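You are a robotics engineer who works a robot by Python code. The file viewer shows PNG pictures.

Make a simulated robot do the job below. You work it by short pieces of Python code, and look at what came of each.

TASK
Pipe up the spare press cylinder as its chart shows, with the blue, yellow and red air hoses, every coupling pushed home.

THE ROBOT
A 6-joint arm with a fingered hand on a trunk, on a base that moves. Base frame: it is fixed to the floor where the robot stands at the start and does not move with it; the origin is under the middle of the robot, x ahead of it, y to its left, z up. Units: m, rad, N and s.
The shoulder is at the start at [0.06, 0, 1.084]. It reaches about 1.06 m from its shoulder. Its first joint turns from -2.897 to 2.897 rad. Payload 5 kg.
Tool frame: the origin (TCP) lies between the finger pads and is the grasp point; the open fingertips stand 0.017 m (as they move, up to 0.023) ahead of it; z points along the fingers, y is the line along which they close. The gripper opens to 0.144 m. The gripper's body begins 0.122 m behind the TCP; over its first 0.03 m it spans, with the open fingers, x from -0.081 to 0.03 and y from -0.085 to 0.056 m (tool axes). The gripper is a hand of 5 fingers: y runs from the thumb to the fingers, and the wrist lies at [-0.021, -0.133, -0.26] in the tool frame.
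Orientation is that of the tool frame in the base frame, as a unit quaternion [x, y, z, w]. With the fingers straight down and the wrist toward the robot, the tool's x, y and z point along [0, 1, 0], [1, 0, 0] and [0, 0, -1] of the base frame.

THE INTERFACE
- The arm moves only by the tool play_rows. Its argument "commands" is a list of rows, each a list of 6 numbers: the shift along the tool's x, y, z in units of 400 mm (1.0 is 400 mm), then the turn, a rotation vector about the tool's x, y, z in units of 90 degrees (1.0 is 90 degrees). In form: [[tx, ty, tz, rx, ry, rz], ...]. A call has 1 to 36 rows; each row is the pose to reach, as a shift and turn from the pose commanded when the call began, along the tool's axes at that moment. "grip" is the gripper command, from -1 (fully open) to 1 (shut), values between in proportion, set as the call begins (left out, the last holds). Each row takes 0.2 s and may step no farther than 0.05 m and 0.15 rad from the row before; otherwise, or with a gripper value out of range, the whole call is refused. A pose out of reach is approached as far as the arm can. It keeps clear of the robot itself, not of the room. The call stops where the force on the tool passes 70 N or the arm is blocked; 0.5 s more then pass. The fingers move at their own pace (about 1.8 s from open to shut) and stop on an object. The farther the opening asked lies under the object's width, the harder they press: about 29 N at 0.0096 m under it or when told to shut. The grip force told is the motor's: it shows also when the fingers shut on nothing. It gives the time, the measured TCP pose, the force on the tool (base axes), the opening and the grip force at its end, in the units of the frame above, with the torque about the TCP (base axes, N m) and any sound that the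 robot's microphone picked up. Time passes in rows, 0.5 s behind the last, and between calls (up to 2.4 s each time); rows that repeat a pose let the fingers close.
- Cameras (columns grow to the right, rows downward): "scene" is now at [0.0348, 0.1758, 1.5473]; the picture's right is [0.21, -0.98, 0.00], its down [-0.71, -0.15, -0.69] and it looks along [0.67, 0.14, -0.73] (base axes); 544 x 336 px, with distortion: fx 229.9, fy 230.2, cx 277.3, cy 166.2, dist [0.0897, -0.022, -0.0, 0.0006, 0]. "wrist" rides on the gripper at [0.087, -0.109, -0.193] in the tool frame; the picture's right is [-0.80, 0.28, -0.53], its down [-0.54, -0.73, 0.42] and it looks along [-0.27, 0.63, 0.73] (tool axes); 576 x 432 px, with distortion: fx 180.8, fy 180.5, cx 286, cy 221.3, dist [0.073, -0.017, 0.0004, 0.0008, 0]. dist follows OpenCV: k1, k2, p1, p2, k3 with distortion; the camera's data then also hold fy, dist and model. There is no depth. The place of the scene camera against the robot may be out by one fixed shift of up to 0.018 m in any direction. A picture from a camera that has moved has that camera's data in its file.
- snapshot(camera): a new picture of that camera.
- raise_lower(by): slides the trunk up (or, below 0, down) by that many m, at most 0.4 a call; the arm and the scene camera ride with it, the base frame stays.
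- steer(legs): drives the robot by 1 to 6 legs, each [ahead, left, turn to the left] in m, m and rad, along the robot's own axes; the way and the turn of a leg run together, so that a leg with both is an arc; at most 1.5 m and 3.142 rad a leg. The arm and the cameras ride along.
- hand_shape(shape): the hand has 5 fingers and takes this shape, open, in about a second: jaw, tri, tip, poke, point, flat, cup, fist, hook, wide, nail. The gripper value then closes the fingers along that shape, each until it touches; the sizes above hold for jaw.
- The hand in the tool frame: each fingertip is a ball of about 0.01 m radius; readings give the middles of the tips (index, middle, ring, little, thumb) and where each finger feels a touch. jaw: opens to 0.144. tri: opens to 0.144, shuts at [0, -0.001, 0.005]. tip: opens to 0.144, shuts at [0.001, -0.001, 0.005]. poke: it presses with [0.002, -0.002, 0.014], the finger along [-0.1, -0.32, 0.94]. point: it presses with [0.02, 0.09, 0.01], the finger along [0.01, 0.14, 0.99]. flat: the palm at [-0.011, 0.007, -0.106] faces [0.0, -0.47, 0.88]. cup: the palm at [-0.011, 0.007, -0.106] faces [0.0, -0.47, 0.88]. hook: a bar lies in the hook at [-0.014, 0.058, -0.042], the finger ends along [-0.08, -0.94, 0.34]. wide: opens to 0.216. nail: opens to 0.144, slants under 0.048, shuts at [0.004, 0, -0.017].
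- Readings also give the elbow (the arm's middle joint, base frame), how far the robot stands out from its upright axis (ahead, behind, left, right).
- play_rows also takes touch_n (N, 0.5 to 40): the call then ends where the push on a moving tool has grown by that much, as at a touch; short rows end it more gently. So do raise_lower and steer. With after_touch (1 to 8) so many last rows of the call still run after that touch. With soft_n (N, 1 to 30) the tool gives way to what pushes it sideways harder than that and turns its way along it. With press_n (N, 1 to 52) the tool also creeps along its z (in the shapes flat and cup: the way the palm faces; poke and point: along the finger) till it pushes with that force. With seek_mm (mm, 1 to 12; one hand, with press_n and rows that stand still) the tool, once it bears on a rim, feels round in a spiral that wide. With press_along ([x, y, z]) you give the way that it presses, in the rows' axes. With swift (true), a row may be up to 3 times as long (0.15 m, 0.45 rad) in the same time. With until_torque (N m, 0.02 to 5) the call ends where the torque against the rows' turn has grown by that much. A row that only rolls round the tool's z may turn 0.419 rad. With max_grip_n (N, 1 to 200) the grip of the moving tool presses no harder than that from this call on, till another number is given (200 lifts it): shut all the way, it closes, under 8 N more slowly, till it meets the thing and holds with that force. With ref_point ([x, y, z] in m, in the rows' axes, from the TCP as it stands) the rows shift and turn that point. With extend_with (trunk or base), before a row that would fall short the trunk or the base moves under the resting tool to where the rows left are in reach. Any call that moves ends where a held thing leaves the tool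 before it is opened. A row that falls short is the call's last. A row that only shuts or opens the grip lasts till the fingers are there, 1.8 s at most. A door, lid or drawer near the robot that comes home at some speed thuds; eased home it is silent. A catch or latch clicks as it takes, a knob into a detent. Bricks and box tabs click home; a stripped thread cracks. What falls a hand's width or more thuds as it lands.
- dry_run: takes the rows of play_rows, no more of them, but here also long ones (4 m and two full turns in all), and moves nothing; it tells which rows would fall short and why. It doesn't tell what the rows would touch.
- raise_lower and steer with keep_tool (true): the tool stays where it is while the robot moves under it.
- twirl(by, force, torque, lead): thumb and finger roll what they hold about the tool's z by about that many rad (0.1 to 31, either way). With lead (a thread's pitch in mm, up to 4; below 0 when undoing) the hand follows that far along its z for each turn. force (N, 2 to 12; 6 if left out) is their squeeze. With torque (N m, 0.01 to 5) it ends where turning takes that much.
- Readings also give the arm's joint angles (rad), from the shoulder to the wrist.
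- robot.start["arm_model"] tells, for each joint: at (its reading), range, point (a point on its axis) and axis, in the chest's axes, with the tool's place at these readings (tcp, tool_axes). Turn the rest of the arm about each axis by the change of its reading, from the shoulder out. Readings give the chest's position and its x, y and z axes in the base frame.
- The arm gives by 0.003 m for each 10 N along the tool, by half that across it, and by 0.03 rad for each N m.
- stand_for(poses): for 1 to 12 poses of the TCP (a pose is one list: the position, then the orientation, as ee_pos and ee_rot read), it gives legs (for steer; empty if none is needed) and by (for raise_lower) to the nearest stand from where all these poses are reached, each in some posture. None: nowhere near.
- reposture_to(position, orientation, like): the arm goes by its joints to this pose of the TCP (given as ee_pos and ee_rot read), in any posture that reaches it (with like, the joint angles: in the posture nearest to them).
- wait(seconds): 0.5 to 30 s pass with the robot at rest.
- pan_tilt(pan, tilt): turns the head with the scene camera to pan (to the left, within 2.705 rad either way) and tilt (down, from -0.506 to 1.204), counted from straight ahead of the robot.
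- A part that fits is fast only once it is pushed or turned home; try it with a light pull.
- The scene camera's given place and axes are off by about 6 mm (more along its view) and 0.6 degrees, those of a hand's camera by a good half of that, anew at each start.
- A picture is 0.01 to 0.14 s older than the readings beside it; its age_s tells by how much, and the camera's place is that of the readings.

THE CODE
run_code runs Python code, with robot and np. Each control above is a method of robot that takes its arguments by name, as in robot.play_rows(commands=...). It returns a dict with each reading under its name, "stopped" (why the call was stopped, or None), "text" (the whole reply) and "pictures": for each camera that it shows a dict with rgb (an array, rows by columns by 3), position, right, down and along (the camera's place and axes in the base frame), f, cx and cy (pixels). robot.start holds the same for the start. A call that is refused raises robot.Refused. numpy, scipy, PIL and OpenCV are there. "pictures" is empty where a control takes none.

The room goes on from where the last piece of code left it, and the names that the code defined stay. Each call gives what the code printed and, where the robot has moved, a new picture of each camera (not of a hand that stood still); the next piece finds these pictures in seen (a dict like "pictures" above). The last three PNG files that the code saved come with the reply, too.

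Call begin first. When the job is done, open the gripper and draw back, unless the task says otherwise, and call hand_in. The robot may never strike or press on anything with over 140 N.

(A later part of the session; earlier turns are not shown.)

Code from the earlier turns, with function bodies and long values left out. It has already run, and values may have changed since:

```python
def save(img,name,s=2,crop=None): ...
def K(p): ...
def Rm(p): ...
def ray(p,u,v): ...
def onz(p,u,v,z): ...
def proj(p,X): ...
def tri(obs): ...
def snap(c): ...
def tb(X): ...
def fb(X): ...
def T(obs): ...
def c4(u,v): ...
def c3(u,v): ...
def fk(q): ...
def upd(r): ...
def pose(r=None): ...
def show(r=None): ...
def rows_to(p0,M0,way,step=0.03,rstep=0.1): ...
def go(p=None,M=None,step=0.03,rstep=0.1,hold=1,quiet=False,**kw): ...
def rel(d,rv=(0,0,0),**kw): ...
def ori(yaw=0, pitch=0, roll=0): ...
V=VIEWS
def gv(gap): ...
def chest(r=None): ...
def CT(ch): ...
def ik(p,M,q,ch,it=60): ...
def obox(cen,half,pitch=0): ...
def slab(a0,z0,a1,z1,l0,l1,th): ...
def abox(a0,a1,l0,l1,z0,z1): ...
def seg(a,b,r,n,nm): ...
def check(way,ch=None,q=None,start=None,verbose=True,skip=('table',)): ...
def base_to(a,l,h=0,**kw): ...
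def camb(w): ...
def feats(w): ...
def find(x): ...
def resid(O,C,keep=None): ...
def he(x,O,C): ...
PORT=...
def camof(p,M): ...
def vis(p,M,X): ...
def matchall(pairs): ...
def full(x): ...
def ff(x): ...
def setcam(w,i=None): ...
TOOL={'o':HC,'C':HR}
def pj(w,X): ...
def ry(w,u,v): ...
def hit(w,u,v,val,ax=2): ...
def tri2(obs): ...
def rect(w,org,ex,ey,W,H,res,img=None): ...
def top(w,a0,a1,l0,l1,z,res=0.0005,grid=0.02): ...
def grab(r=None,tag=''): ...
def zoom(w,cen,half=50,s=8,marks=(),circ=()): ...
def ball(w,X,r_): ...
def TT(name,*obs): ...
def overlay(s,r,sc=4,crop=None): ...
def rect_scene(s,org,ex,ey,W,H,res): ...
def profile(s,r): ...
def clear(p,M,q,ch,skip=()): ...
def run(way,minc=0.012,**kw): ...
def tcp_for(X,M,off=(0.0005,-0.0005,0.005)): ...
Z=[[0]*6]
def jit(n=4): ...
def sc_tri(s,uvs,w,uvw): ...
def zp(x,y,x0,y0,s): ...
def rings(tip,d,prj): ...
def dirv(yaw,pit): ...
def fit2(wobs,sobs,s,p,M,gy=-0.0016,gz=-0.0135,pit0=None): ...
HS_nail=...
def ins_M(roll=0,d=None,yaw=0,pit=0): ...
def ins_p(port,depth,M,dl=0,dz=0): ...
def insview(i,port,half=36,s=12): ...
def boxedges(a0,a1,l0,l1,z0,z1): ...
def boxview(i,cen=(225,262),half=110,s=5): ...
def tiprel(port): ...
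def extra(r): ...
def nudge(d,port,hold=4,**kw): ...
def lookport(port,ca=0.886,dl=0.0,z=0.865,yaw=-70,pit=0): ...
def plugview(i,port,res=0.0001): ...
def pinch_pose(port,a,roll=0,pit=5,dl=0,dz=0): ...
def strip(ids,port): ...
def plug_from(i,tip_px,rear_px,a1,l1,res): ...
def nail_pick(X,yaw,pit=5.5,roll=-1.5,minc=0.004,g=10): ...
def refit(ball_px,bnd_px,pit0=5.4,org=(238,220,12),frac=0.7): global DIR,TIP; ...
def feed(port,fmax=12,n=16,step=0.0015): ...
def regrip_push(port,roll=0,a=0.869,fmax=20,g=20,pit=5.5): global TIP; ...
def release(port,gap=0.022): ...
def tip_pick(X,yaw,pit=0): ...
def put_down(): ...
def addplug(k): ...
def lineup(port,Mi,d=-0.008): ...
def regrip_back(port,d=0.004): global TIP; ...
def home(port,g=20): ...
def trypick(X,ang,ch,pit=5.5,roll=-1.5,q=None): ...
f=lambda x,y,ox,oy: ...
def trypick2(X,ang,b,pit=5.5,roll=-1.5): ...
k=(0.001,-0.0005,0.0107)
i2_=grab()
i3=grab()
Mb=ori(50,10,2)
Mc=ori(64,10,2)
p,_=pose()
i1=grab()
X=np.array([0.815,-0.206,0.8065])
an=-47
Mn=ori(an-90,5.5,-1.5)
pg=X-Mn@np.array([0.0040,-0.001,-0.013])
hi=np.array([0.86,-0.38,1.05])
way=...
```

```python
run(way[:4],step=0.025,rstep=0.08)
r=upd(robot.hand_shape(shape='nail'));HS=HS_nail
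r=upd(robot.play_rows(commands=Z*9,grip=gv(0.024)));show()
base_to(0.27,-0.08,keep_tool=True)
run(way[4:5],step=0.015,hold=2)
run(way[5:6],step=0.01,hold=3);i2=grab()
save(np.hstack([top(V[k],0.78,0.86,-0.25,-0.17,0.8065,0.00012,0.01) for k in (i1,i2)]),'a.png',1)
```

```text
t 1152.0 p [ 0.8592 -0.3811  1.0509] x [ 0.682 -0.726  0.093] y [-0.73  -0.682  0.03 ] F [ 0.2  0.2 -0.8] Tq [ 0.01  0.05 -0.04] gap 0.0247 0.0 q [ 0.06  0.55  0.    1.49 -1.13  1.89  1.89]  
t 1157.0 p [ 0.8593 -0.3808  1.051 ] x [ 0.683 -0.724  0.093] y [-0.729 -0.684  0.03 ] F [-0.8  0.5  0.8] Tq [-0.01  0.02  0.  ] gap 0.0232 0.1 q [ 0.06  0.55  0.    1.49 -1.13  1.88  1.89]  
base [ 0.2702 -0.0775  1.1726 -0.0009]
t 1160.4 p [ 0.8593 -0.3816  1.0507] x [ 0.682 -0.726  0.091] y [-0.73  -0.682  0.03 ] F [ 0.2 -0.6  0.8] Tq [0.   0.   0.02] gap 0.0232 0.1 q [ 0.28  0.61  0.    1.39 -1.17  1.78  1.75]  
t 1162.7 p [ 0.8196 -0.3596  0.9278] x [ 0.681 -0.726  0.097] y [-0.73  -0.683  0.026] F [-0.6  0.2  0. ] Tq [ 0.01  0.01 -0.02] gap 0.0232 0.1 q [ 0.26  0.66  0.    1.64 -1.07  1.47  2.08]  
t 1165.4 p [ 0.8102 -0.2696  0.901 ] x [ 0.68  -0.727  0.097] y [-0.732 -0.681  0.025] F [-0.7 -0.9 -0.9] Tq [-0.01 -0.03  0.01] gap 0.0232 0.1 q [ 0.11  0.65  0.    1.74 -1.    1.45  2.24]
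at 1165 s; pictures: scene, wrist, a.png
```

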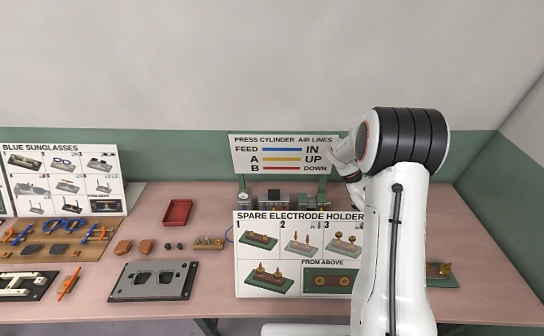

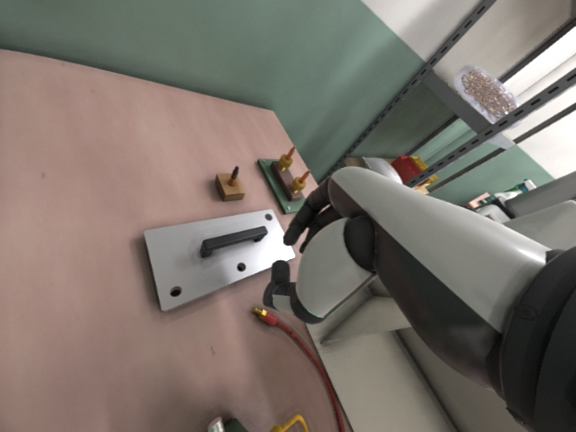

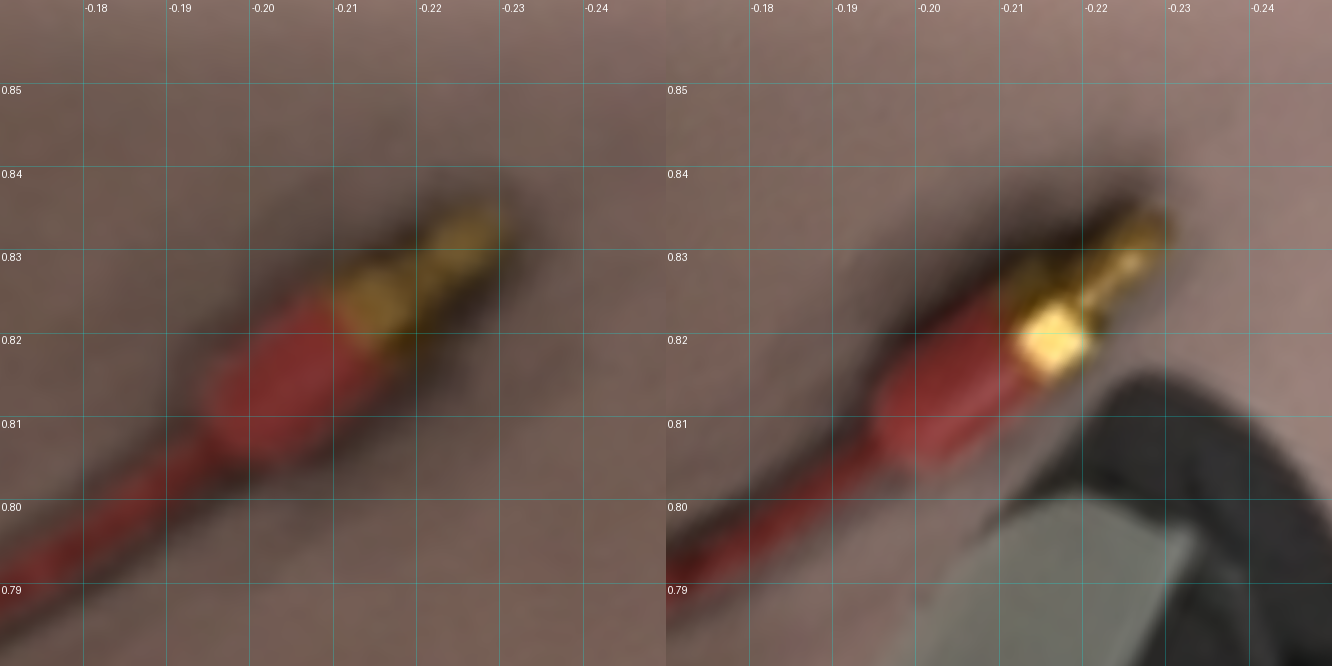

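```python
X1,ang1=plug_from(i1,(510,214),(212,442),0.86,-0.17,0.00012)
X2,ang2=plug_from(i2,(1173-666,217),(879-666,447),0.86,-0.17,0.00012)
X=(X1+X2)/2;ang=(ang1+ang2)/2
X[:2]-=0.001*np.array([np.cos(np.radians(ang)),np.sin(np.radians(ang))])
i=nail_pick(X,-140,minc=0.012)
```

```text
len 0.04502607244697229 grip at [ 0.8149 -0.2058] ang -52.580372938123695
len 0.04479328521106712 grip at [ 0.8143 -0.2057] ang -51.963468526487986
t 1171.2 p [ 0.8112 -0.2053  0.7942] x [ 0.643 -0.76   0.097] y [-0.765 -0.644  0.023] F [-1.4  0.1  0.4] Tq [ 0.02  0.01 -0.04] gap 0.0231 0.0 q [-0.    0.88  0.    1.68 -0.91  1.35  2.46] STOP stopped in row 10: the force on the tool changed by as much as was asked; the commanded pose now lies on the row's line, as far along as the tool got
t 1174.2 p [ 0.812  -0.2041  0.7924] x [ 0.641 -0.761  0.099] y [-0.766 -0.642  0.023] F [ 0.5 -0.1  4.8] Tq [-0.01 -0.    0.  ] gap 0.0094 5.1 q [-0.    0.88  0.    1.67 -0.91  1.34  2.46]  
   > touch: [[0.0047, 0.0075, -0.0119], -, -, -, [0.0013, -0.0085, -0.0133]]
t 1176.2 p [ 0.8111 -0.2037  0.804 ] x [ 0.642 -0.76   0.099] y [-0.765 -0.644  0.023] F [-0.3 -0.6  0.6] Tq [-0.    0.03  0.02] gap 0.0081 10.1 q [-0.    0.86  0.    1.68 -0.91  1.36  2.44]  
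   > touch: [[0.0046, 0.0046, -0.0145], -, -, -, [0.003, -0.0076, -0.0158]]
at 1176 s; pictures: scene, wrist, a.png
```

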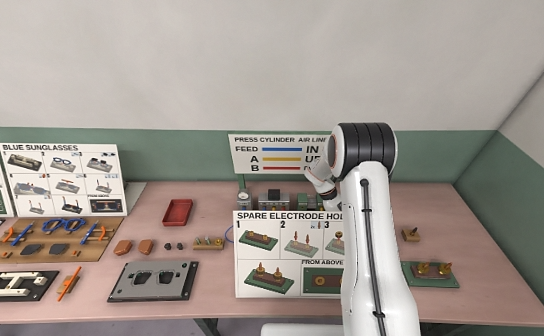

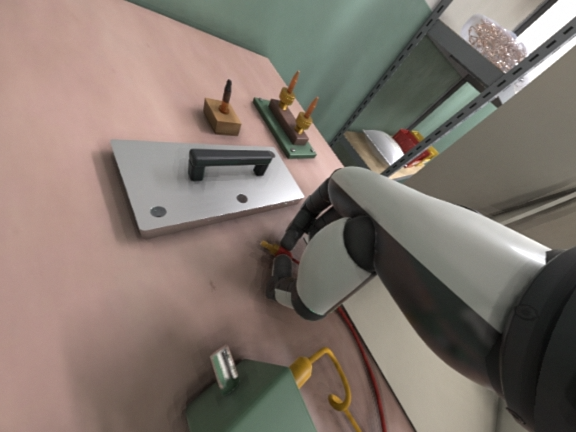

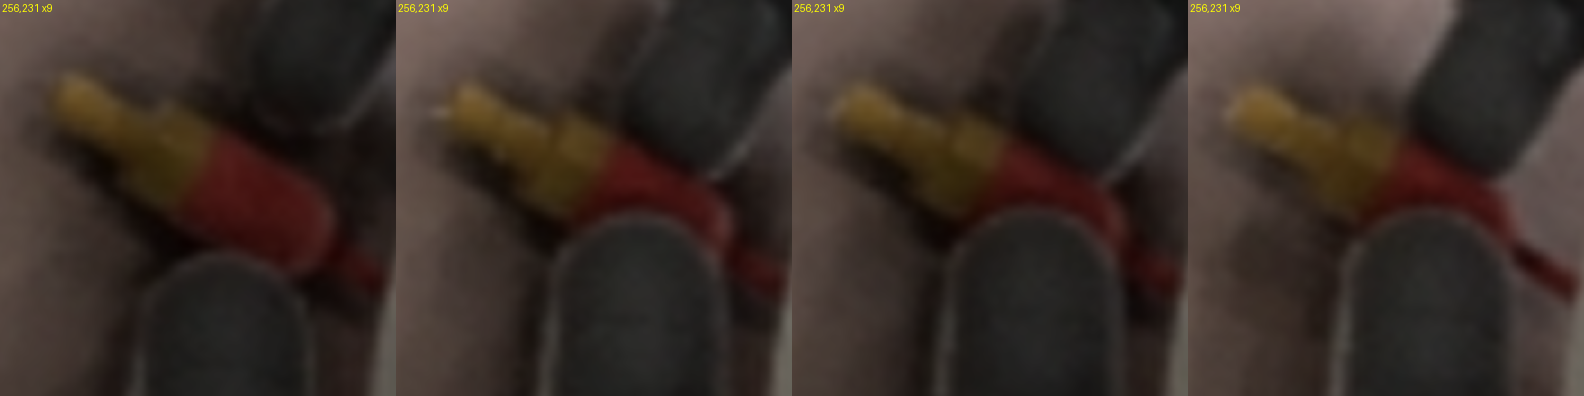

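```python
TIP=np.array([.0355,-.002,-.0108]);DIR=dirv(np.radians(-1),np.radians(5.5))
Mi=ins_M(0);M=pose()[1];pD=ins_p('DOWN',-0.012,Mi);print(pD)
way=[(np.array([0.811,-0.203,0.84]),M),(np.array([0.822,-0.195,0.875]),ori(-118,5.5,0)),(np.array([0.842,-0.17,0.90]),Mi),(np.array([0.846,-0.10,0.915]),Mi),(pD+[0,0,0.07],Mi),(pD,Mi)]
check(way)
run(way[:4],step=0.007,rstep=0.05,hold=2);ia=grab()
run(way[4:5],step=0.007,hold=3);ib=grab()
save(np.hstack([V[k]['rgb'][150:432,130:400] for k in (ia,ib)]),'a.png',3)
```

```text
[ 0.845  -0.0379  0.8353]
[ 0.811 -0.203  0.84 ] err 0.000 q [-0.    0.78  0.    1.71 -0.92  1.42  2.4 ] min|q6| 1.42 worst [(0.021, 'air', 'cam'), (0.034, 'gus', 'knuck')] end [(0.021, 'air', 'cam'), (0.034, 'gus', 'knuck')]
[ 0.822 -0.195  0.875] err 0.000 q [-0.04  0.62  0.    1.88 -1.04  1.24  2.27] min|q6| 1.24 worst [(0.018, 'air', 'cam'), (0.037, 'gus', 'knuck')] end [(0.027, 'air', 'cam'), (0.035, 'el', 'palm')]
[ 0.842 -0.17   0.9  ] err 0.000 q [-0.09  0.48  0.    2.04 -1.2   1.    2.15] min|q6| 1.00 worst [(0.027, 'el', 'palm'), (0.052, 'air', 'cam')] end [(0.027, 'el', 'palm'), (0.052, 'air', 'cam')]
[ 0.846 -0.1    0.915] err 0.000 q [-0.23  0.48  0.    1.99 -1.13  1.12  2.14] min|q6| 1.04 worst [(0.027, 'el', 'palm'), (0.05, 'air', 'cam')] end [(0.027, 'el', 'palm'), (0.048, 'air', 'cam')]
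[ 0.845  -0.0379  0.9053] err 0.000 q [-0.35  0.54  0.    1.93 -1.09  1.19  2.17] min|q6| 1.15 worst [(0.027, 'el', 'palm'), (0.048, 'air', 'cam')] end [(0.029, 'el', 'palm'), (0.049, 'air', 'cam')]
[ 0.845  -0.0379  0.8353] err 0.000 q [-0.35  0.69  0.    1.9  -1.12  1.08  2.32] min|q6| 1.08 worst [(0.019, 'el', 'wrist'), (0.019, 'pB', 'thumb')] end [(0.019, 'el', 'wrist'), (0.019, 'pB', 'thumb')]
t 1186.0 p [ 0.8469 -0.0996  0.9168] x [ 0.995 -0.02   0.098] y [-0.02  -1.    -0.002] F [-0.1 -0.8 -0.4] Tq [-0.03 -0.02  0.  ] gap 0.008 9.9 q [-0.24  0.48  0.    1.99 -1.13  1.12  2.14]  
   > touch: [[0.0045, 0.0052, -0.0146], -, -, -, [0.0028, -0.0085, -0.0168]]
t 1188.5 p [ 0.8436 -0.0385  0.9038] x [ 0.995 -0.02   0.098] y [-0.02  -1.    -0.002] F [-0.2 -0.4 -0.4] Tq [0.01 0.01 0.02] gap 0.008 9.9 q [-0.36  0.53  0.    1.94 -1.09  1.18  2.18]  
   > touch: [[0.0048, 0.0055, -0.0139], -, -, -, [0.0027, -0.0084, -0.0151]]
at 1189 s; pictures: scene, wrist, a.png
```

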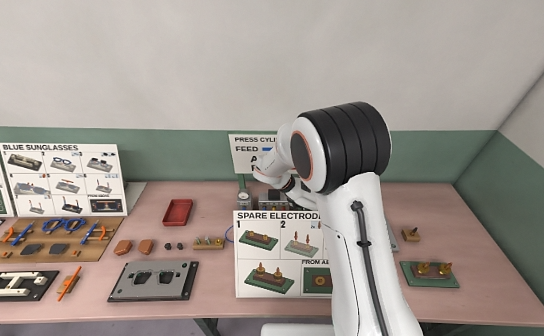

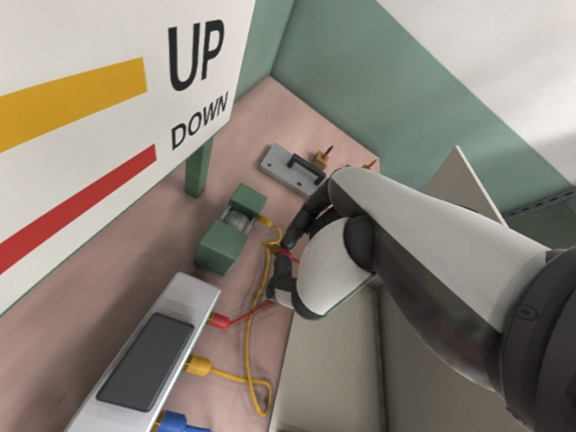

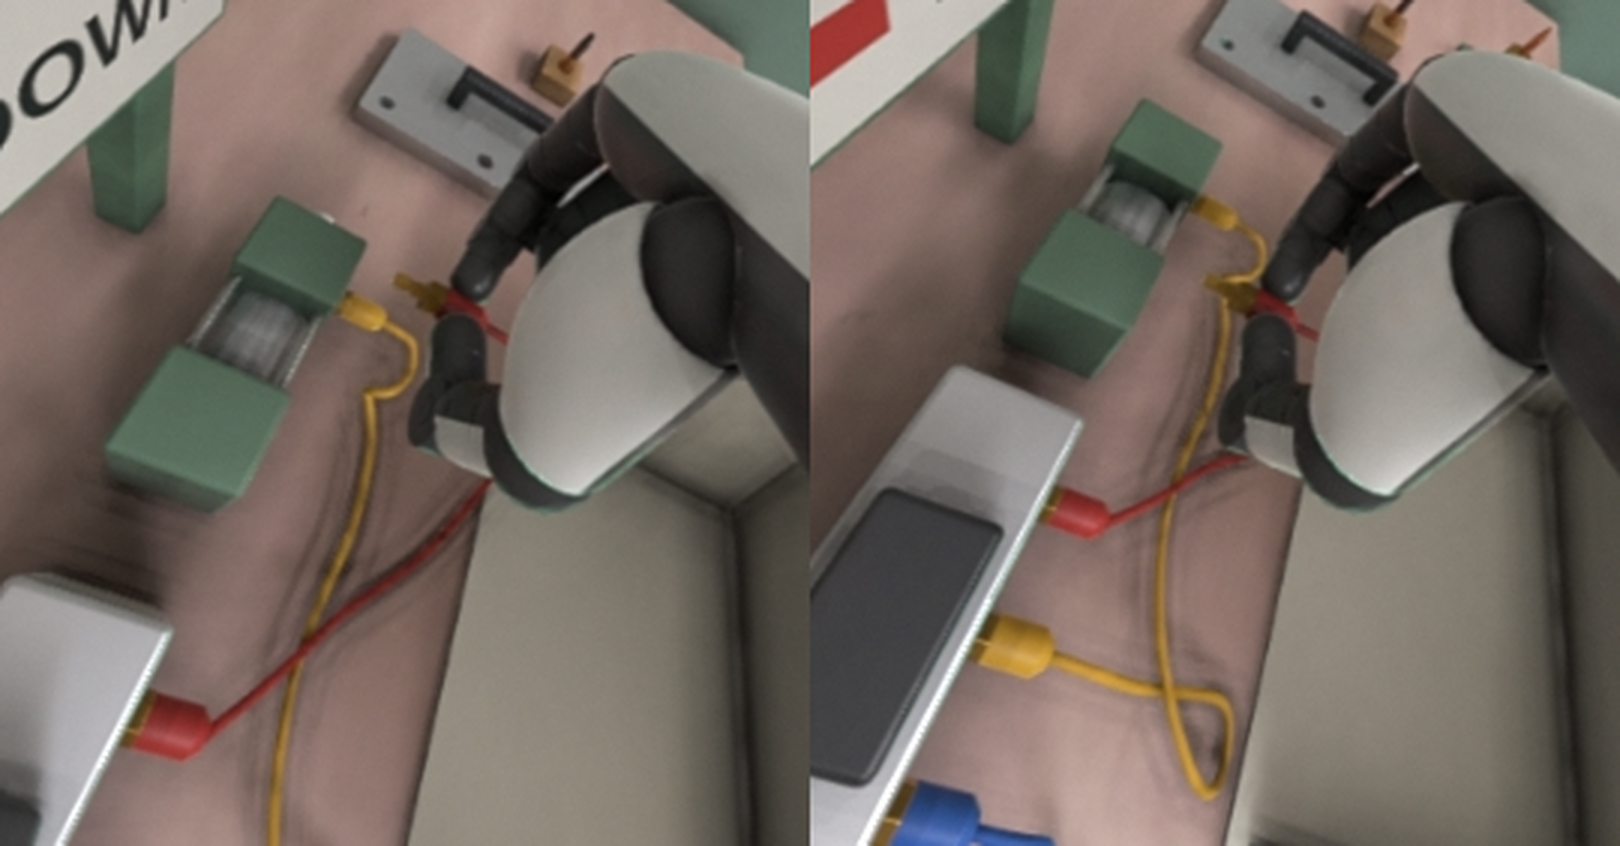

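```python
base_to(0.27,0.06,keep_tool=True)
Mi=ins_M(-4);pD=ins_p('DOWN',-0.010,Mi)
run([(pD+[0,0,0.03],Mi),(pD,Mi)],step=0.004,hold=3);i=grab()
save(insview(i,'DOWN',30),'a.png',1)
```

```text
base [ 0.2722  0.058   1.1734 -0.0029]
t 1191.9 p [ 0.8445 -0.0389  0.9046] x [ 0.995 -0.015  0.097] y [-0.016 -1.     0.004] F [ 0.6 -0.6 -0.4] Tq [-0.01  0.02  0.03] gap 0.008 10.3 q [-0.08  0.48  0.    2.04 -1.2   1.    2.14]  
   > touch: [[0.0035, 0.0047, -0.0143], -, -, -, [0.0027, -0.0086, -0.016]]
t 1197.0 p [ 0.8476 -0.0395  0.8356] x [ 0.995 -0.009  0.096] y [-0.017 -0.997  0.077] F [ 0.5 -0.2  0.4] Tq [ 0.07  0.   -0.03] gap 0.0076 9.8 q [-0.12  0.67  0.    1.99 -1.34  1.    2.36]  
   > touch: [[0.0054, 0.0057, -0.0135], -, -, -, [0.0037, -0.0074, -0.015]]
at 1197 s; pictures: scene, wrist, a.png
```

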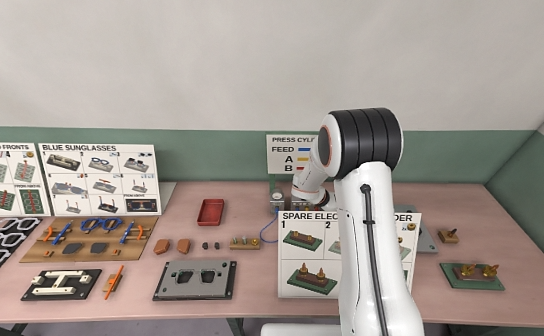

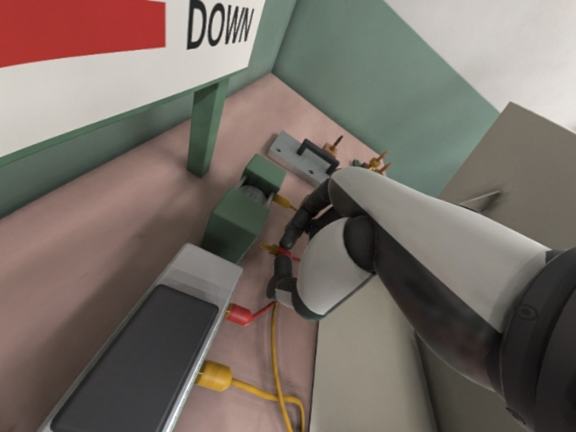

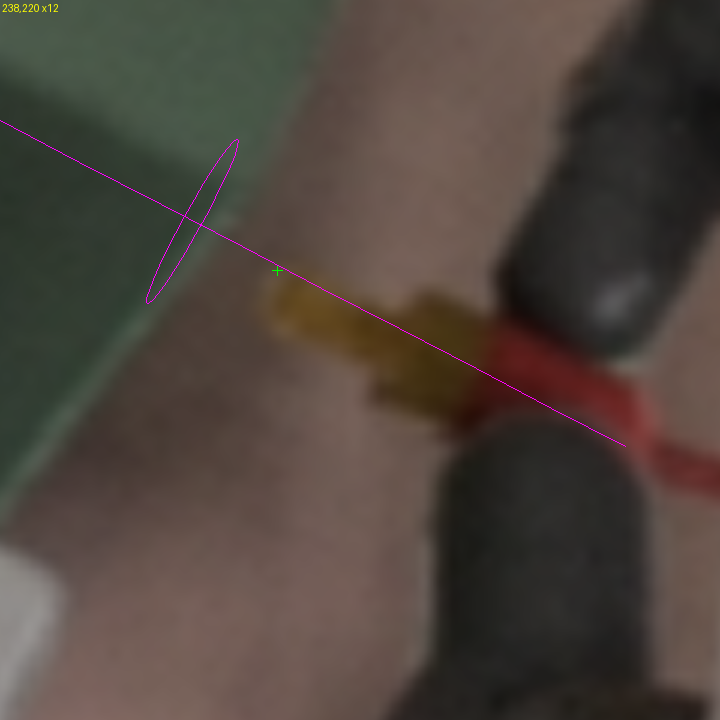

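```python
ks=[ia-1,ia,ib,i]
save(np.hstack([zoom(V[k],(276,250),20,10,[pj(TOOL,TIP)]) for k in ks]),'a.png',1)
for k in ks: print(V[k]['tips'][[0,4]].round(4))
```

```text
[[ 0.005   0.012  -0.0163]
 [ 0.0027 -0.0169 -0.0189]]
[[ 0.005   0.012  -0.0163]
 [ 0.0027 -0.0169 -0.0189]]
[[ 0.005   0.012  -0.0163]
 [ 0.0027 -0.0169 -0.0189]]
[[ 0.0063  0.0126 -0.0156]
 [ 0.0028 -0.016  -0.0191]]
at 1197 s; pictures: a.png
```

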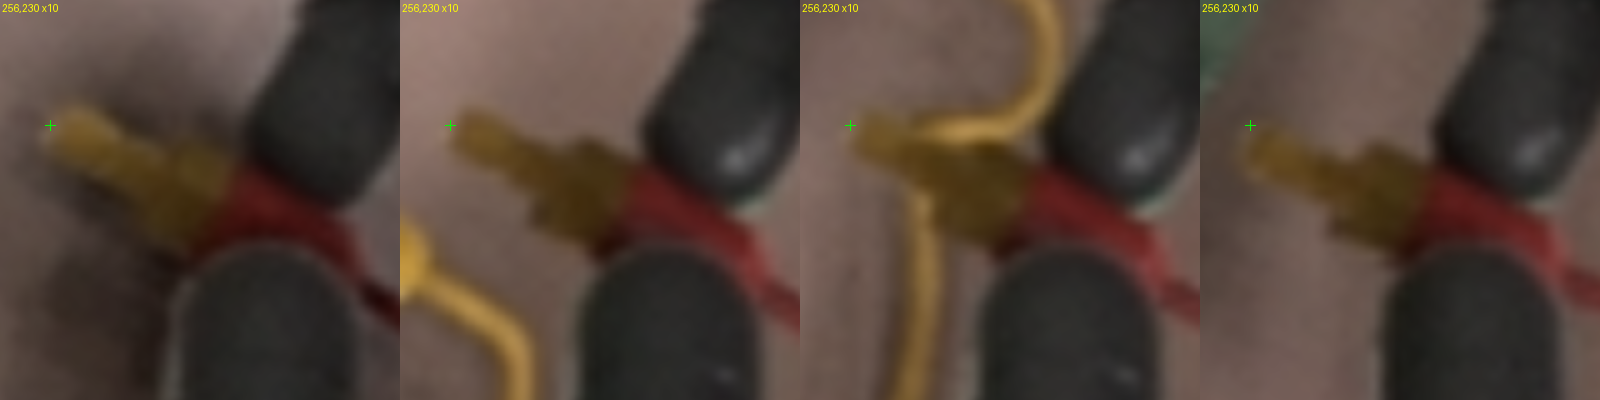

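```python
refit((300,309),(472,378),pit0=5.5,frac=0.45);print(TIP,DIR)
Mi=ins_M(-4);PORT['DOWN']=PORT['DOWN']+[0,-0.0007,0];i=lineup('DOWN',Mi)
e=tiprel('DOWN')
if np.abs(e[1:]-[0,0.0006]).max()>0.0008: nudge([0.0015,-e[1]*0.6,(0.0006-e[2])*0.6],'DOWN')
i=grab();save(insview(i,'DOWN',30),'a.png',1);print(V[i]['tips'][[0,4]])
```

```text
tip [ 0.0347 -0.0047 -0.0108] yaw,pitch [-6.2  5.6] shift [0. 0.] res [ 0.2 -0.  -0.4  0.2  0.2 -0.2  0.   0.   0. ]
[ 0.035  -0.0048 -0.0107] [ 0.9941 -0.0483  0.0969]
t 1198.1 p [ 0.8475 -0.0408  0.8355] x [ 0.995 -0.042  0.096] y [-0.048 -0.996  0.068] F [0.8 0.4 0.2] Tq [-0.02  0.01 -0.04] gap 0.0076 9.7 q [-0.12  0.67  0.    1.97 -1.31  1.01  2.34]  
   > touch: [[0.0055, 0.0053, -0.0138], -, -, -, [0.0026, -0.0082, -0.0154]]
[-0.0097  0.0005 -0.0002]
d [ 2.     -0.4087  0.6686] tip [-7.1  0.5  1.3] F [-0.   0.2 -0.4] Tq [ 0.01 -0.03  0.01] gap 0.0076 9.2 [[4, 5, -14], None, None, None, [3, -9, -15]] []
[[ 0.0063  0.0126 -0.0156]
 [ 0.0028 -0.016  -0.0191]]
at 1200 s; pictures: scene, wrist, a.png
```

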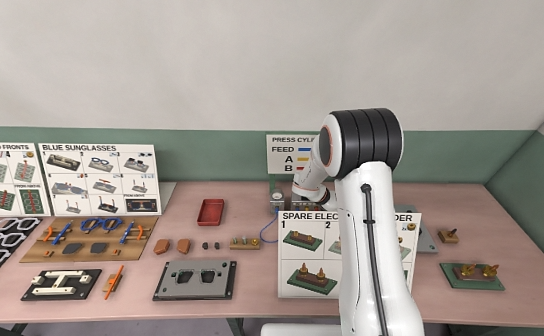

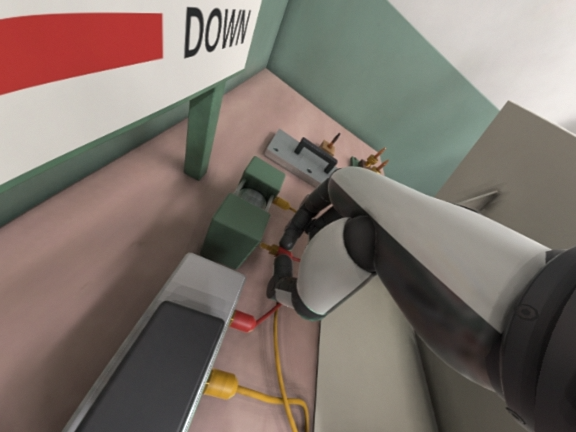

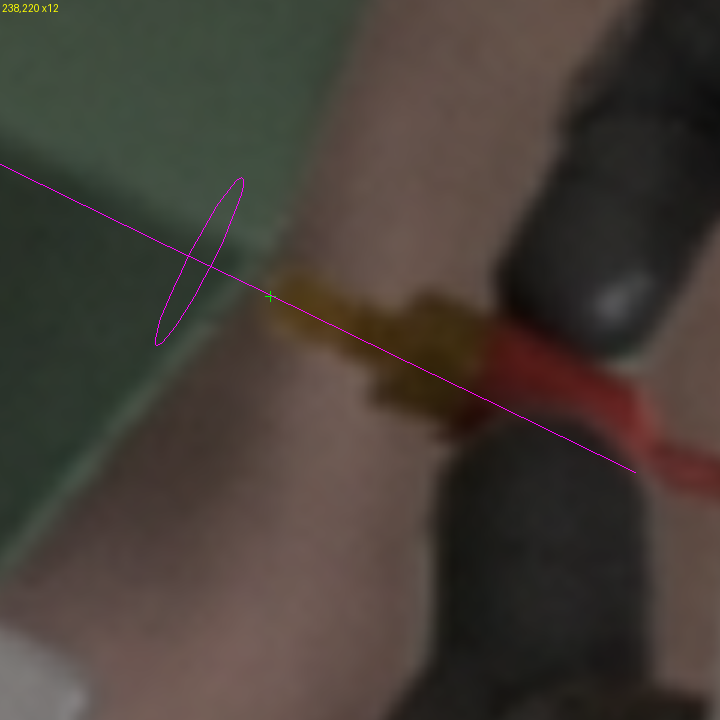

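```python
feed.c=np.array([0,-0.0003,-0.0002]);feed('DOWN',fmax=7,n=15);i=grab()
save(insview(i,'DOWN',30),'a.png',1)
```

```text
d [ 1.5 -0.3 -0.2] tip [-4.3  2.4  0.7] F [ 0.4 -0.3  0. ] Tq [0.02 0.04 0.01] gap 0.0076 10.2 [[5, 5, -15], None, None, None, [4, -7, -15]] []
d [1.5 0.  0. ] tip [-3.8 -1.2 -0. ] F [ 0.  -0.1 -0.3] Tq [-0.06 -0.    0.  ] gap 0.0076 10.0 [[5, 5, -14], None, None, None, [3, -8, -15]] []
d [1.5 0.  0. ] tip [-2.   0.7  0.9] F [-0.3  0.5 -0.2] Tq [ 0.01  0.01 -0.01] gap 0.0076 10.2 [[4, 5, -14], None, None, None, [3, -8, -15]] []
d [1.5 0.  0. ] tip [-1.1 -0.2  1.4] F [-0.  -0.   0.1] Tq [-0.    0.03  0.06] gap 0.0076 10.2 [[5, 5, -14], None, None, None, [3, -8, -15]] []
d [1.5 0.  0. ] tip [ 0.8 -0.   0.2] F [-0.3  0.2 -0.4] Tq [-0.04  0.02  0.03] gap 0.0076 9.9 [[5, 5, -14], None, None, None, [4, -7, -14]] []
d [1.5 0.  0. ] tip [ 1.9 -0.1 -0. ] F [-0.3 -0.2 -0.2] Tq [-0.03 -0.03  0.01] gap 0.0076 9.9 [[5, 5, -14], None, None, None, [3, -8, -15]] []
d [1.5 0.  0. ] tip [3.9 0.8 0.4] F [-2.6 -0.4  0.2] Tq [-0.02  0.01 -0.01] gap 0.0076 10.1 [[5, 6, -14], None, None, None, [2, -8, -14]] []
d [1.5 0.  0. ] tip [4.6 0.8 0.4] F [-4.1 -0.9 -0.2] Tq [ 0.   -0.06 -0.03] gap 0.0076 10.2 [[5, 5, -13], None, None, None, [3, -8, -15]] []
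d [ 1.5    -0.2676  0.    ] tip [4.7 0.6 0.8] F [-4.6 -0.7  0.5] Tq [ 0.04 -0.08  0.01] gap 0.0076 9.9 [[5, 5, -14], None, None, None, [3, -7, -15]] []
d [1.5 0.  0. ] tip [ 6.5 -0.3  0.7] F [-6.2 -0.3  0.3] Tq [ 0.02 -0.09  0.  ] gap 0.0076 9.8 [[6, 5, -15], None, None, None, [3, -9, -14]] []
d [1.5 0.  0. ] tip [ 8.6 -0.8  0.7] F [-5.2 -0.6  0.2] Tq [-0.01 -0.05  0.01] gap 0.0076 10.2 [[5, 5, -13], None, None, None, [3, -9, -14]] []
d [1.5 0.  0. ] tip [9.2 0.2 1.4] F [-7.6 -0.4  0.5] Tq [ 0.02 -0.14  0.03] gap 0.0076 10.7 [[5, 6, -14], None, None, None, [3, -8, -16]] []
at 1213 s; pictures: scene, wrist, a.png
```

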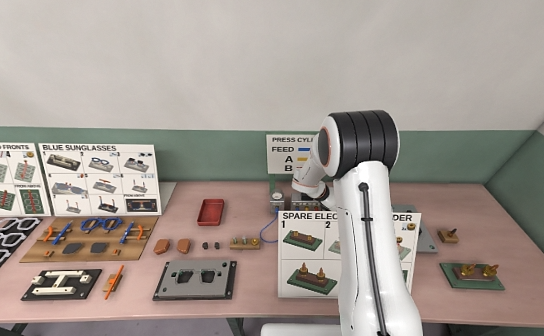

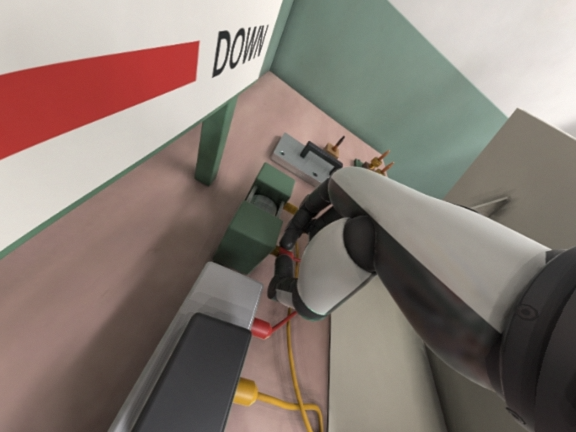

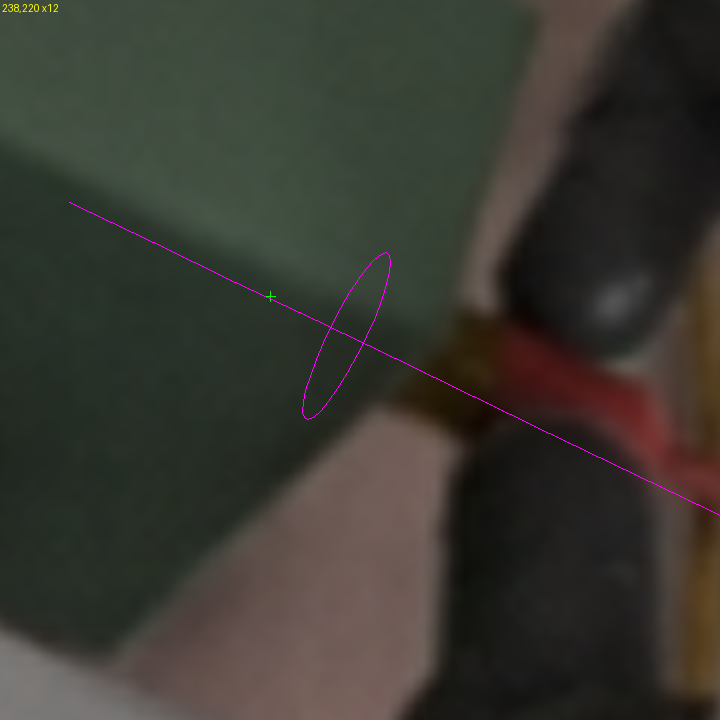

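```python
regrip_back('DOWN',0.003);ia=grab()
save(insview(ia,'DOWN',30),'a.png',1)
```

```text
d [-3.  0.  0.] tip [9.  1.6 0.8] F [-2.2  0.3  0.4] Tq [-0.01 -0.06  0.02] gap 0.0067 10.0 [[4, 4, -14], None, None, None, [3, -8, -15]] []
moved [-0.0016 -0.0005 -0.0008]
d [0 0 0] tip [8.1 1.  0.4] F [-0.1 -0.1  0.4] Tq [ 0.05 -0.01 -0.02] gap 0.0068 8.1 [[5, 5, -14], None, None, None, [3, -8, -15]] []
at 1221 s; pictures: scene, wrist, a.png
```

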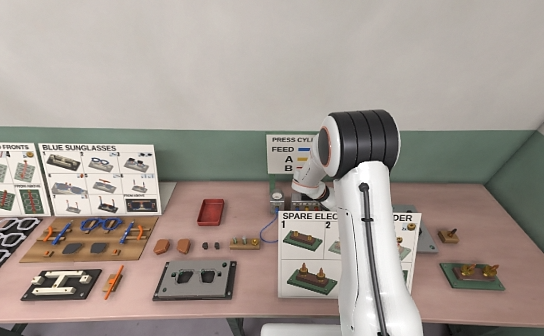

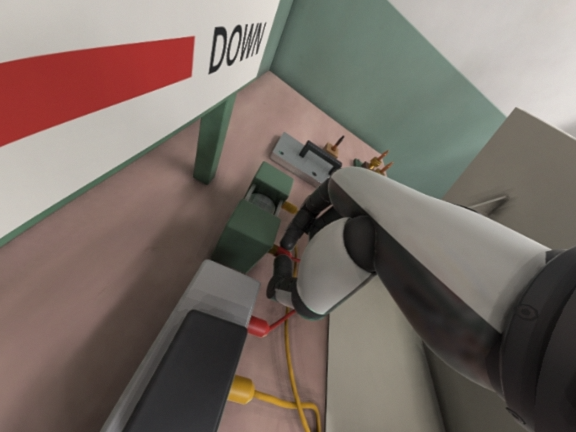

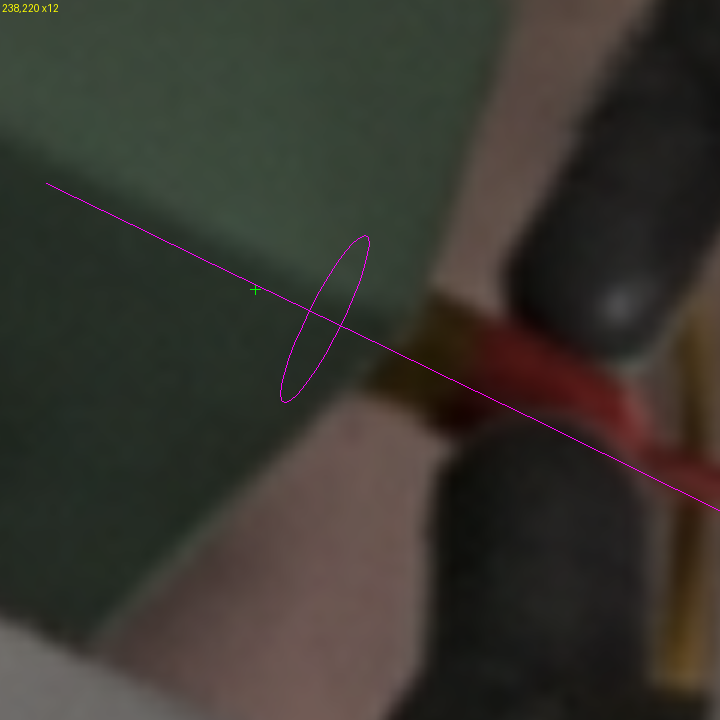

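```python
ok=home('DOWN');i=grab();print(ok)
save(insview(i,'DOWN',30),'a.png',1)
```

```text
d [0 0 0] tip [7.7 0.9 0.5] F [-0.7  0.1  0.4] Tq [-0.02 -0.02 -0.01] gap 0.005 19.4 [[5, 5, -14], None, None, None, [4, -8, -16]] []
d [1.5 0.  0. ] tip [7.8 1.  0.5] F [-1.6 -0.1  1.1] Tq [ 0.    0.   -0.02] gap 0.005 19.9 [[5, 4, -14], None, None, None, [4, -7, -15]] []
d [1.5   0.    0.333] tip [8.2 0.6 0.7] F [-4.5  0.7  0.7] Tq [ 0.02 -0.06 -0.02] gap 0.005 20.2 [[5, 5, -14], None, None, None, [3, -7, -15]] []
d [1.5 0.  0. ] tip [8.7 0.7 0.8] F [-7.3 -0.   0.6] Tq [-0.01 -0.1  -0.02] gap 0.0051 19.5 [[5, 5, -14], None, None, None, [3, -7, -14]] []
d [1.5 0.  0. ] tip [9.2 0.7 0.7] F [-11.2   0.4   1.2] Tq [ 0.   -0.17  0.  ] gap 0.0051 20.3 [[5, 5, -14], None, None, None, [3, -7, -16]] []
d [1.5   0.    0.348] tip [9.3 0.7 0.7] F [-12.2  -0.1   1.5] Tq [-0.03 -0.16  0.01] gap 0.0051 20.0 [[5, 5, -14], None, None, None, [4, -7, -15]] []
d [1.5  0.   0.45] tip [9.3 1.8 0.6] F [-14.5   0.8   1.7] Tq [-0.   -0.21  0.04] gap 0.0052 19.9 [[5, 5, -14], None, None, None, [3, -7, -15]] []
d [1.5   0.    0.498] tip [ 9.3 -1.2  2.3] F [-15.6   1.8   0.7] Tq [ 0.04 -0.25  0.01] gap 0.0052 19.9 [[5, 4, -14], None, None, None, [3, -7, -15]] []
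d [1.5    0.5505 0.    ] tip [13.   0.5  2.8] F [-16.5   1.8   0.6] Tq [ 0.02 -0.24 -0.02] gap 0.0051 19.7 [[6, 5, -13], None, None, None, [2, -7, -14]] []
d [1.5    0.5308 0.    ] tip [13.3  0.8  2.7] F [-16.1  -0.9   2. ] Tq [-0.03 -0.25 -0.04] gap 0.0052 20.6 [[4, 4, -14], None, None, None, [1, -7, -15]] []
d [ 1.5    -0.2732  0.606 ] tip [14.6  1.3  3. ] F [-17.8   1.8   1.5] Tq [-0.   -0.28 -0.01] gap 0.0051 19.8 [[4, 5, -14], None, None, None, [0, -7, -16]] []
d [1.5    0.5434 0.45  ] tip [15.1  1.4  3.3] F [-17.9   1.8   0.5] Tq [ 0.01 -0.22 -0.02] gap 0.0054 20.0 [[3, 5, -12], None, None, None, [0, -7, -14]] []
d [1.5    0.5298 0.    ] tip [16.9  0.9  3.6] F [-20.1  -0.5   2.6] Tq [ 0.02 -0.31 -0.05] gap 0.0054 20.3 [[4, 5, -13], None, None, None, [-2, -6, -14]] []
d [1.5  0.   0.78] tip [20.1  2.1  4.4] F [-15.   -0.8   0.9] Tq [-0.02 -0.24 -0.02] gap 0.0053 19.6 [[4, 5, -11], None, None, None, [-2, -6, -15]] ['heard: snap']
SNAP
d [ 1.5    -0.2505  0.27  ] tip [20.3  1.8  4.4] F [-18.1   1.3   0.2] Tq [-0.03 -0.23 -0.03] gap 0.0053 20.0 [[5, 5, -12], None, None, None, [-2, -6, -14]] []
True
at 1237 s; pictures: scene, wrist, a.png
```

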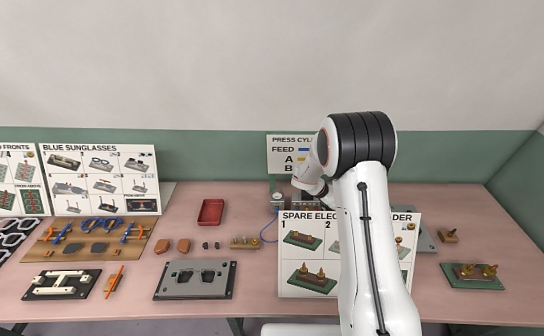

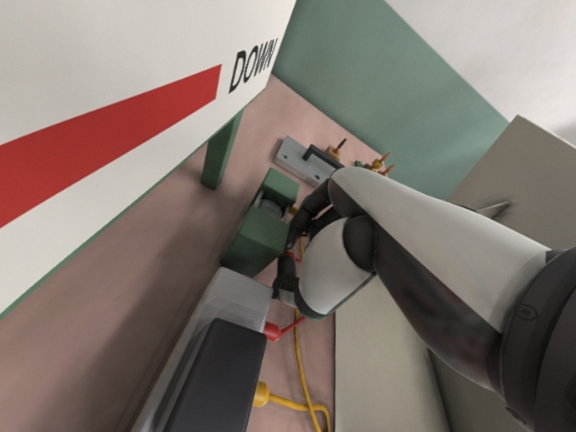

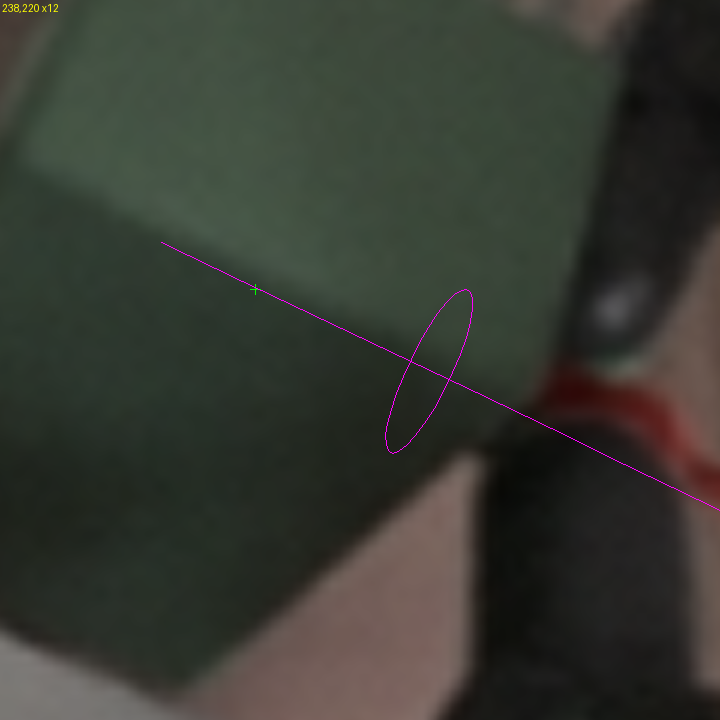

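```python
feed('DOWN',fmax=20,n=2,step=0.0015)
release('DOWN',0.02)
rel([-0.005,0,0.002],step=0.002);rel([-0.004,0,0.02],step=0.004);rel([-0.008,0,0.03],step=0.008)
addplug('DOWN')
p,M=lookport('DOWN',z=0.90,dl=0.02)
run([(p,M)],step=0.015,hold=3);iD=grab()
save(np.hstack([plugview(iD,'DOWN'),plugview(iD,'UP')]),'a.png',1)
```

```text
d [1.5    0.3869 0.    ] tip [20.7  2.1  4.2] F [-20.   -0.1   0.7] Tq [-0.01 -0.33 -0.01] gap 0.0053 20.1 [[3, 5, -12], None, None, None, [-2, -6, -14]] []
d [1.5 0.  0. ] tip [21.5  2.2  2.9] F [-21.5  -1.    1.3] Tq [-0.01 -0.35 -0.08] gap 0.0053 19.9 [[3, 5, -12], None, None, None, [-3, -5, -13]] []
d [0 0 0] tip [21.5  2.2  2.9] F [-21.3  -0.8   1. ] Tq [ 0.03 -0.33 -0.09] gap 0.0053 20.2 [[3, 5, -12], None, None, None, [-3, -6, -13]] []
d [-5.  0.  0.] tip [21.3  2.7  3.3] F [-10.8  -1.5  -0.4] Tq [ 0.   -0.17 -0.02] gap 0.0044 16.7 [[2, 5, -11], None, None, None, [-3, -6, -12]] []
d [-4.315  0.     0.   ] tip [20.8  2.7  3.7] F [-3.7 -0.8 -0. ] Tq [ 0.03 -0.06 -0.02] gap 0.0044 10.2 [[2, 4, -12], None, None, None, [-2, -8, -12]] []
t 1245.7 p [ 0.8776 -0.0384  0.8403] x [ 0.995 -0.042  0.096] y [-0.048 -0.996  0.068] F [0.6 0.6 0. ] Tq [ 0.01 -0.01 -0.01] gap 0.021 0.1 q [-0.11  0.71  0.    1.88 -1.28  1.05  2.27]  
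t 1246.6 p [ 0.8732 -0.0389  0.8418] x [ 0.994 -0.042  0.098] y [-0.048 -0.996  0.069] F [0.6 0.  0.5] Tq [ 0.   -0.04  0.  ] gap 0.021 0.0 q [-0.11  0.7   0.    1.89 -1.29  1.04  2.27]  
t 1248.1 p [ 0.8679 -0.0387  0.8633] x [ 0.994 -0.042  0.098] y [-0.048 -0.996  0.069] F [-0.8 -0.4 -0.6] Tq [-0.02 -0.01  0.02] gap 0.021 0.0 q [-0.11  0.64  0.    1.92 -1.27  1.06  2.24]  
t 1249.5 p [ 0.8601 -0.0397  0.891 ] x [ 0.995 -0.042  0.096] y [-0.048 -0.996  0.068] F [ 0.2 -1.1  0.1] Tq [-0.01  0.01  0.  ] gap 0.021 0.0 q [-0.11  0.56  0.    1.96 -1.26  1.09  2.18]  
t 1251.8 p [ 0.8459 -0.1474  0.9003] x [0.941 0.338 0.004] y [ 0.338 -0.941 -0.002] F [0.3 0.6 0.2] Tq [-0.01  0.01 -0.01] gap 0.021 0.1 q [ 0.19  0.45  0.    2.08 -1.36  0.68  1.88]
at 1252 s; pictures: scene, wrist, a.png
```

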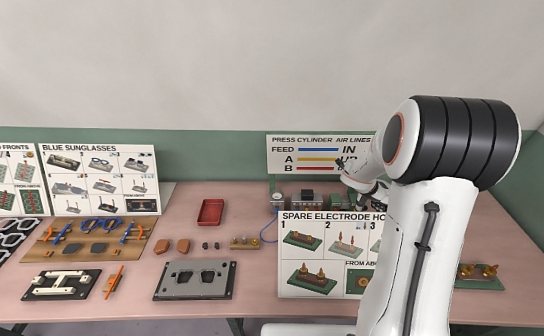

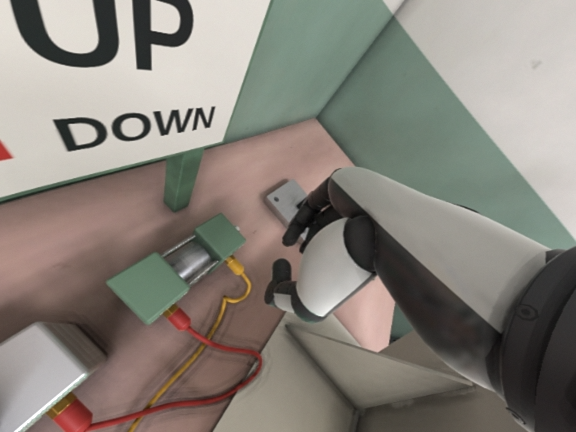

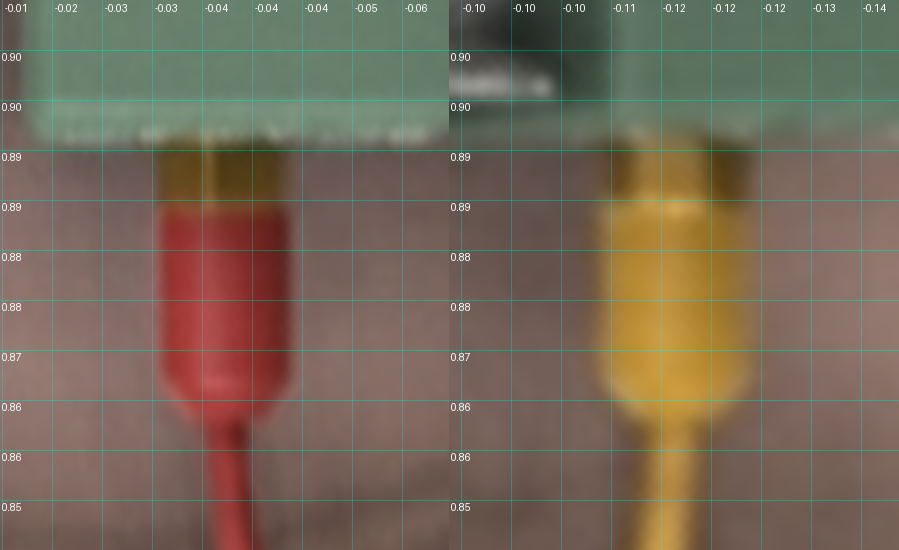

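```python
views={'DOWN':iD,'UP':iD}
for k_,z_ in [('B',0.91),('IN',0.92),('FEED',0.93)]:
    p,M=lookport(k_,z=z_,dl=0.02 if k_!='FEED' else 0.01)
    run([(p,M)],step=0.015,hold=3);views[k_]=grab()
views['A']=views['B']
ims=[plugview(views[k_],k_)[:,75:375] for k_ in ['FEED','IN','A','B','DOWN','UP']]
save(np.hstack(ims),'a.png',0.9)
```

```text
t 1253.7 p [ 0.8437 -0.0678  0.9107] x [0.94  0.342 0.005] y [ 0.342 -0.94   0.003] F [ 1.1 -0.3 -0.3] Tq [ 0.01 -0.01 -0.01] gap 0.021 0.1 q [ 0.01  0.41  0.    2.12 -1.31  0.79  1.91]  
t 1255.6 p [0.8455 0.013  0.9188] x [ 0.939  0.345 -0.006] y [ 0.345 -0.939  0.001] F [ 0.8 -1.2 -0.3] Tq [ 0.01  0.01 -0.01] gap 0.021 0.0 q [-0.16  0.41  0.    2.08 -1.23  0.92  1.9 ]  
t 1257.3 p [0.8464 0.0876 0.9291] x [ 0.94   0.342 -0.003] y [ 0.342 -0.94  -0.002] F [-0.8 -0.7 -0.6] Tq [ 0.   -0.01 -0.01] gap 0.021 0.1 q [-0.32  0.42  0.    2.03 -1.16  1.04  1.89]
at 1257 s; pictures: scene, wrist, a.png
```

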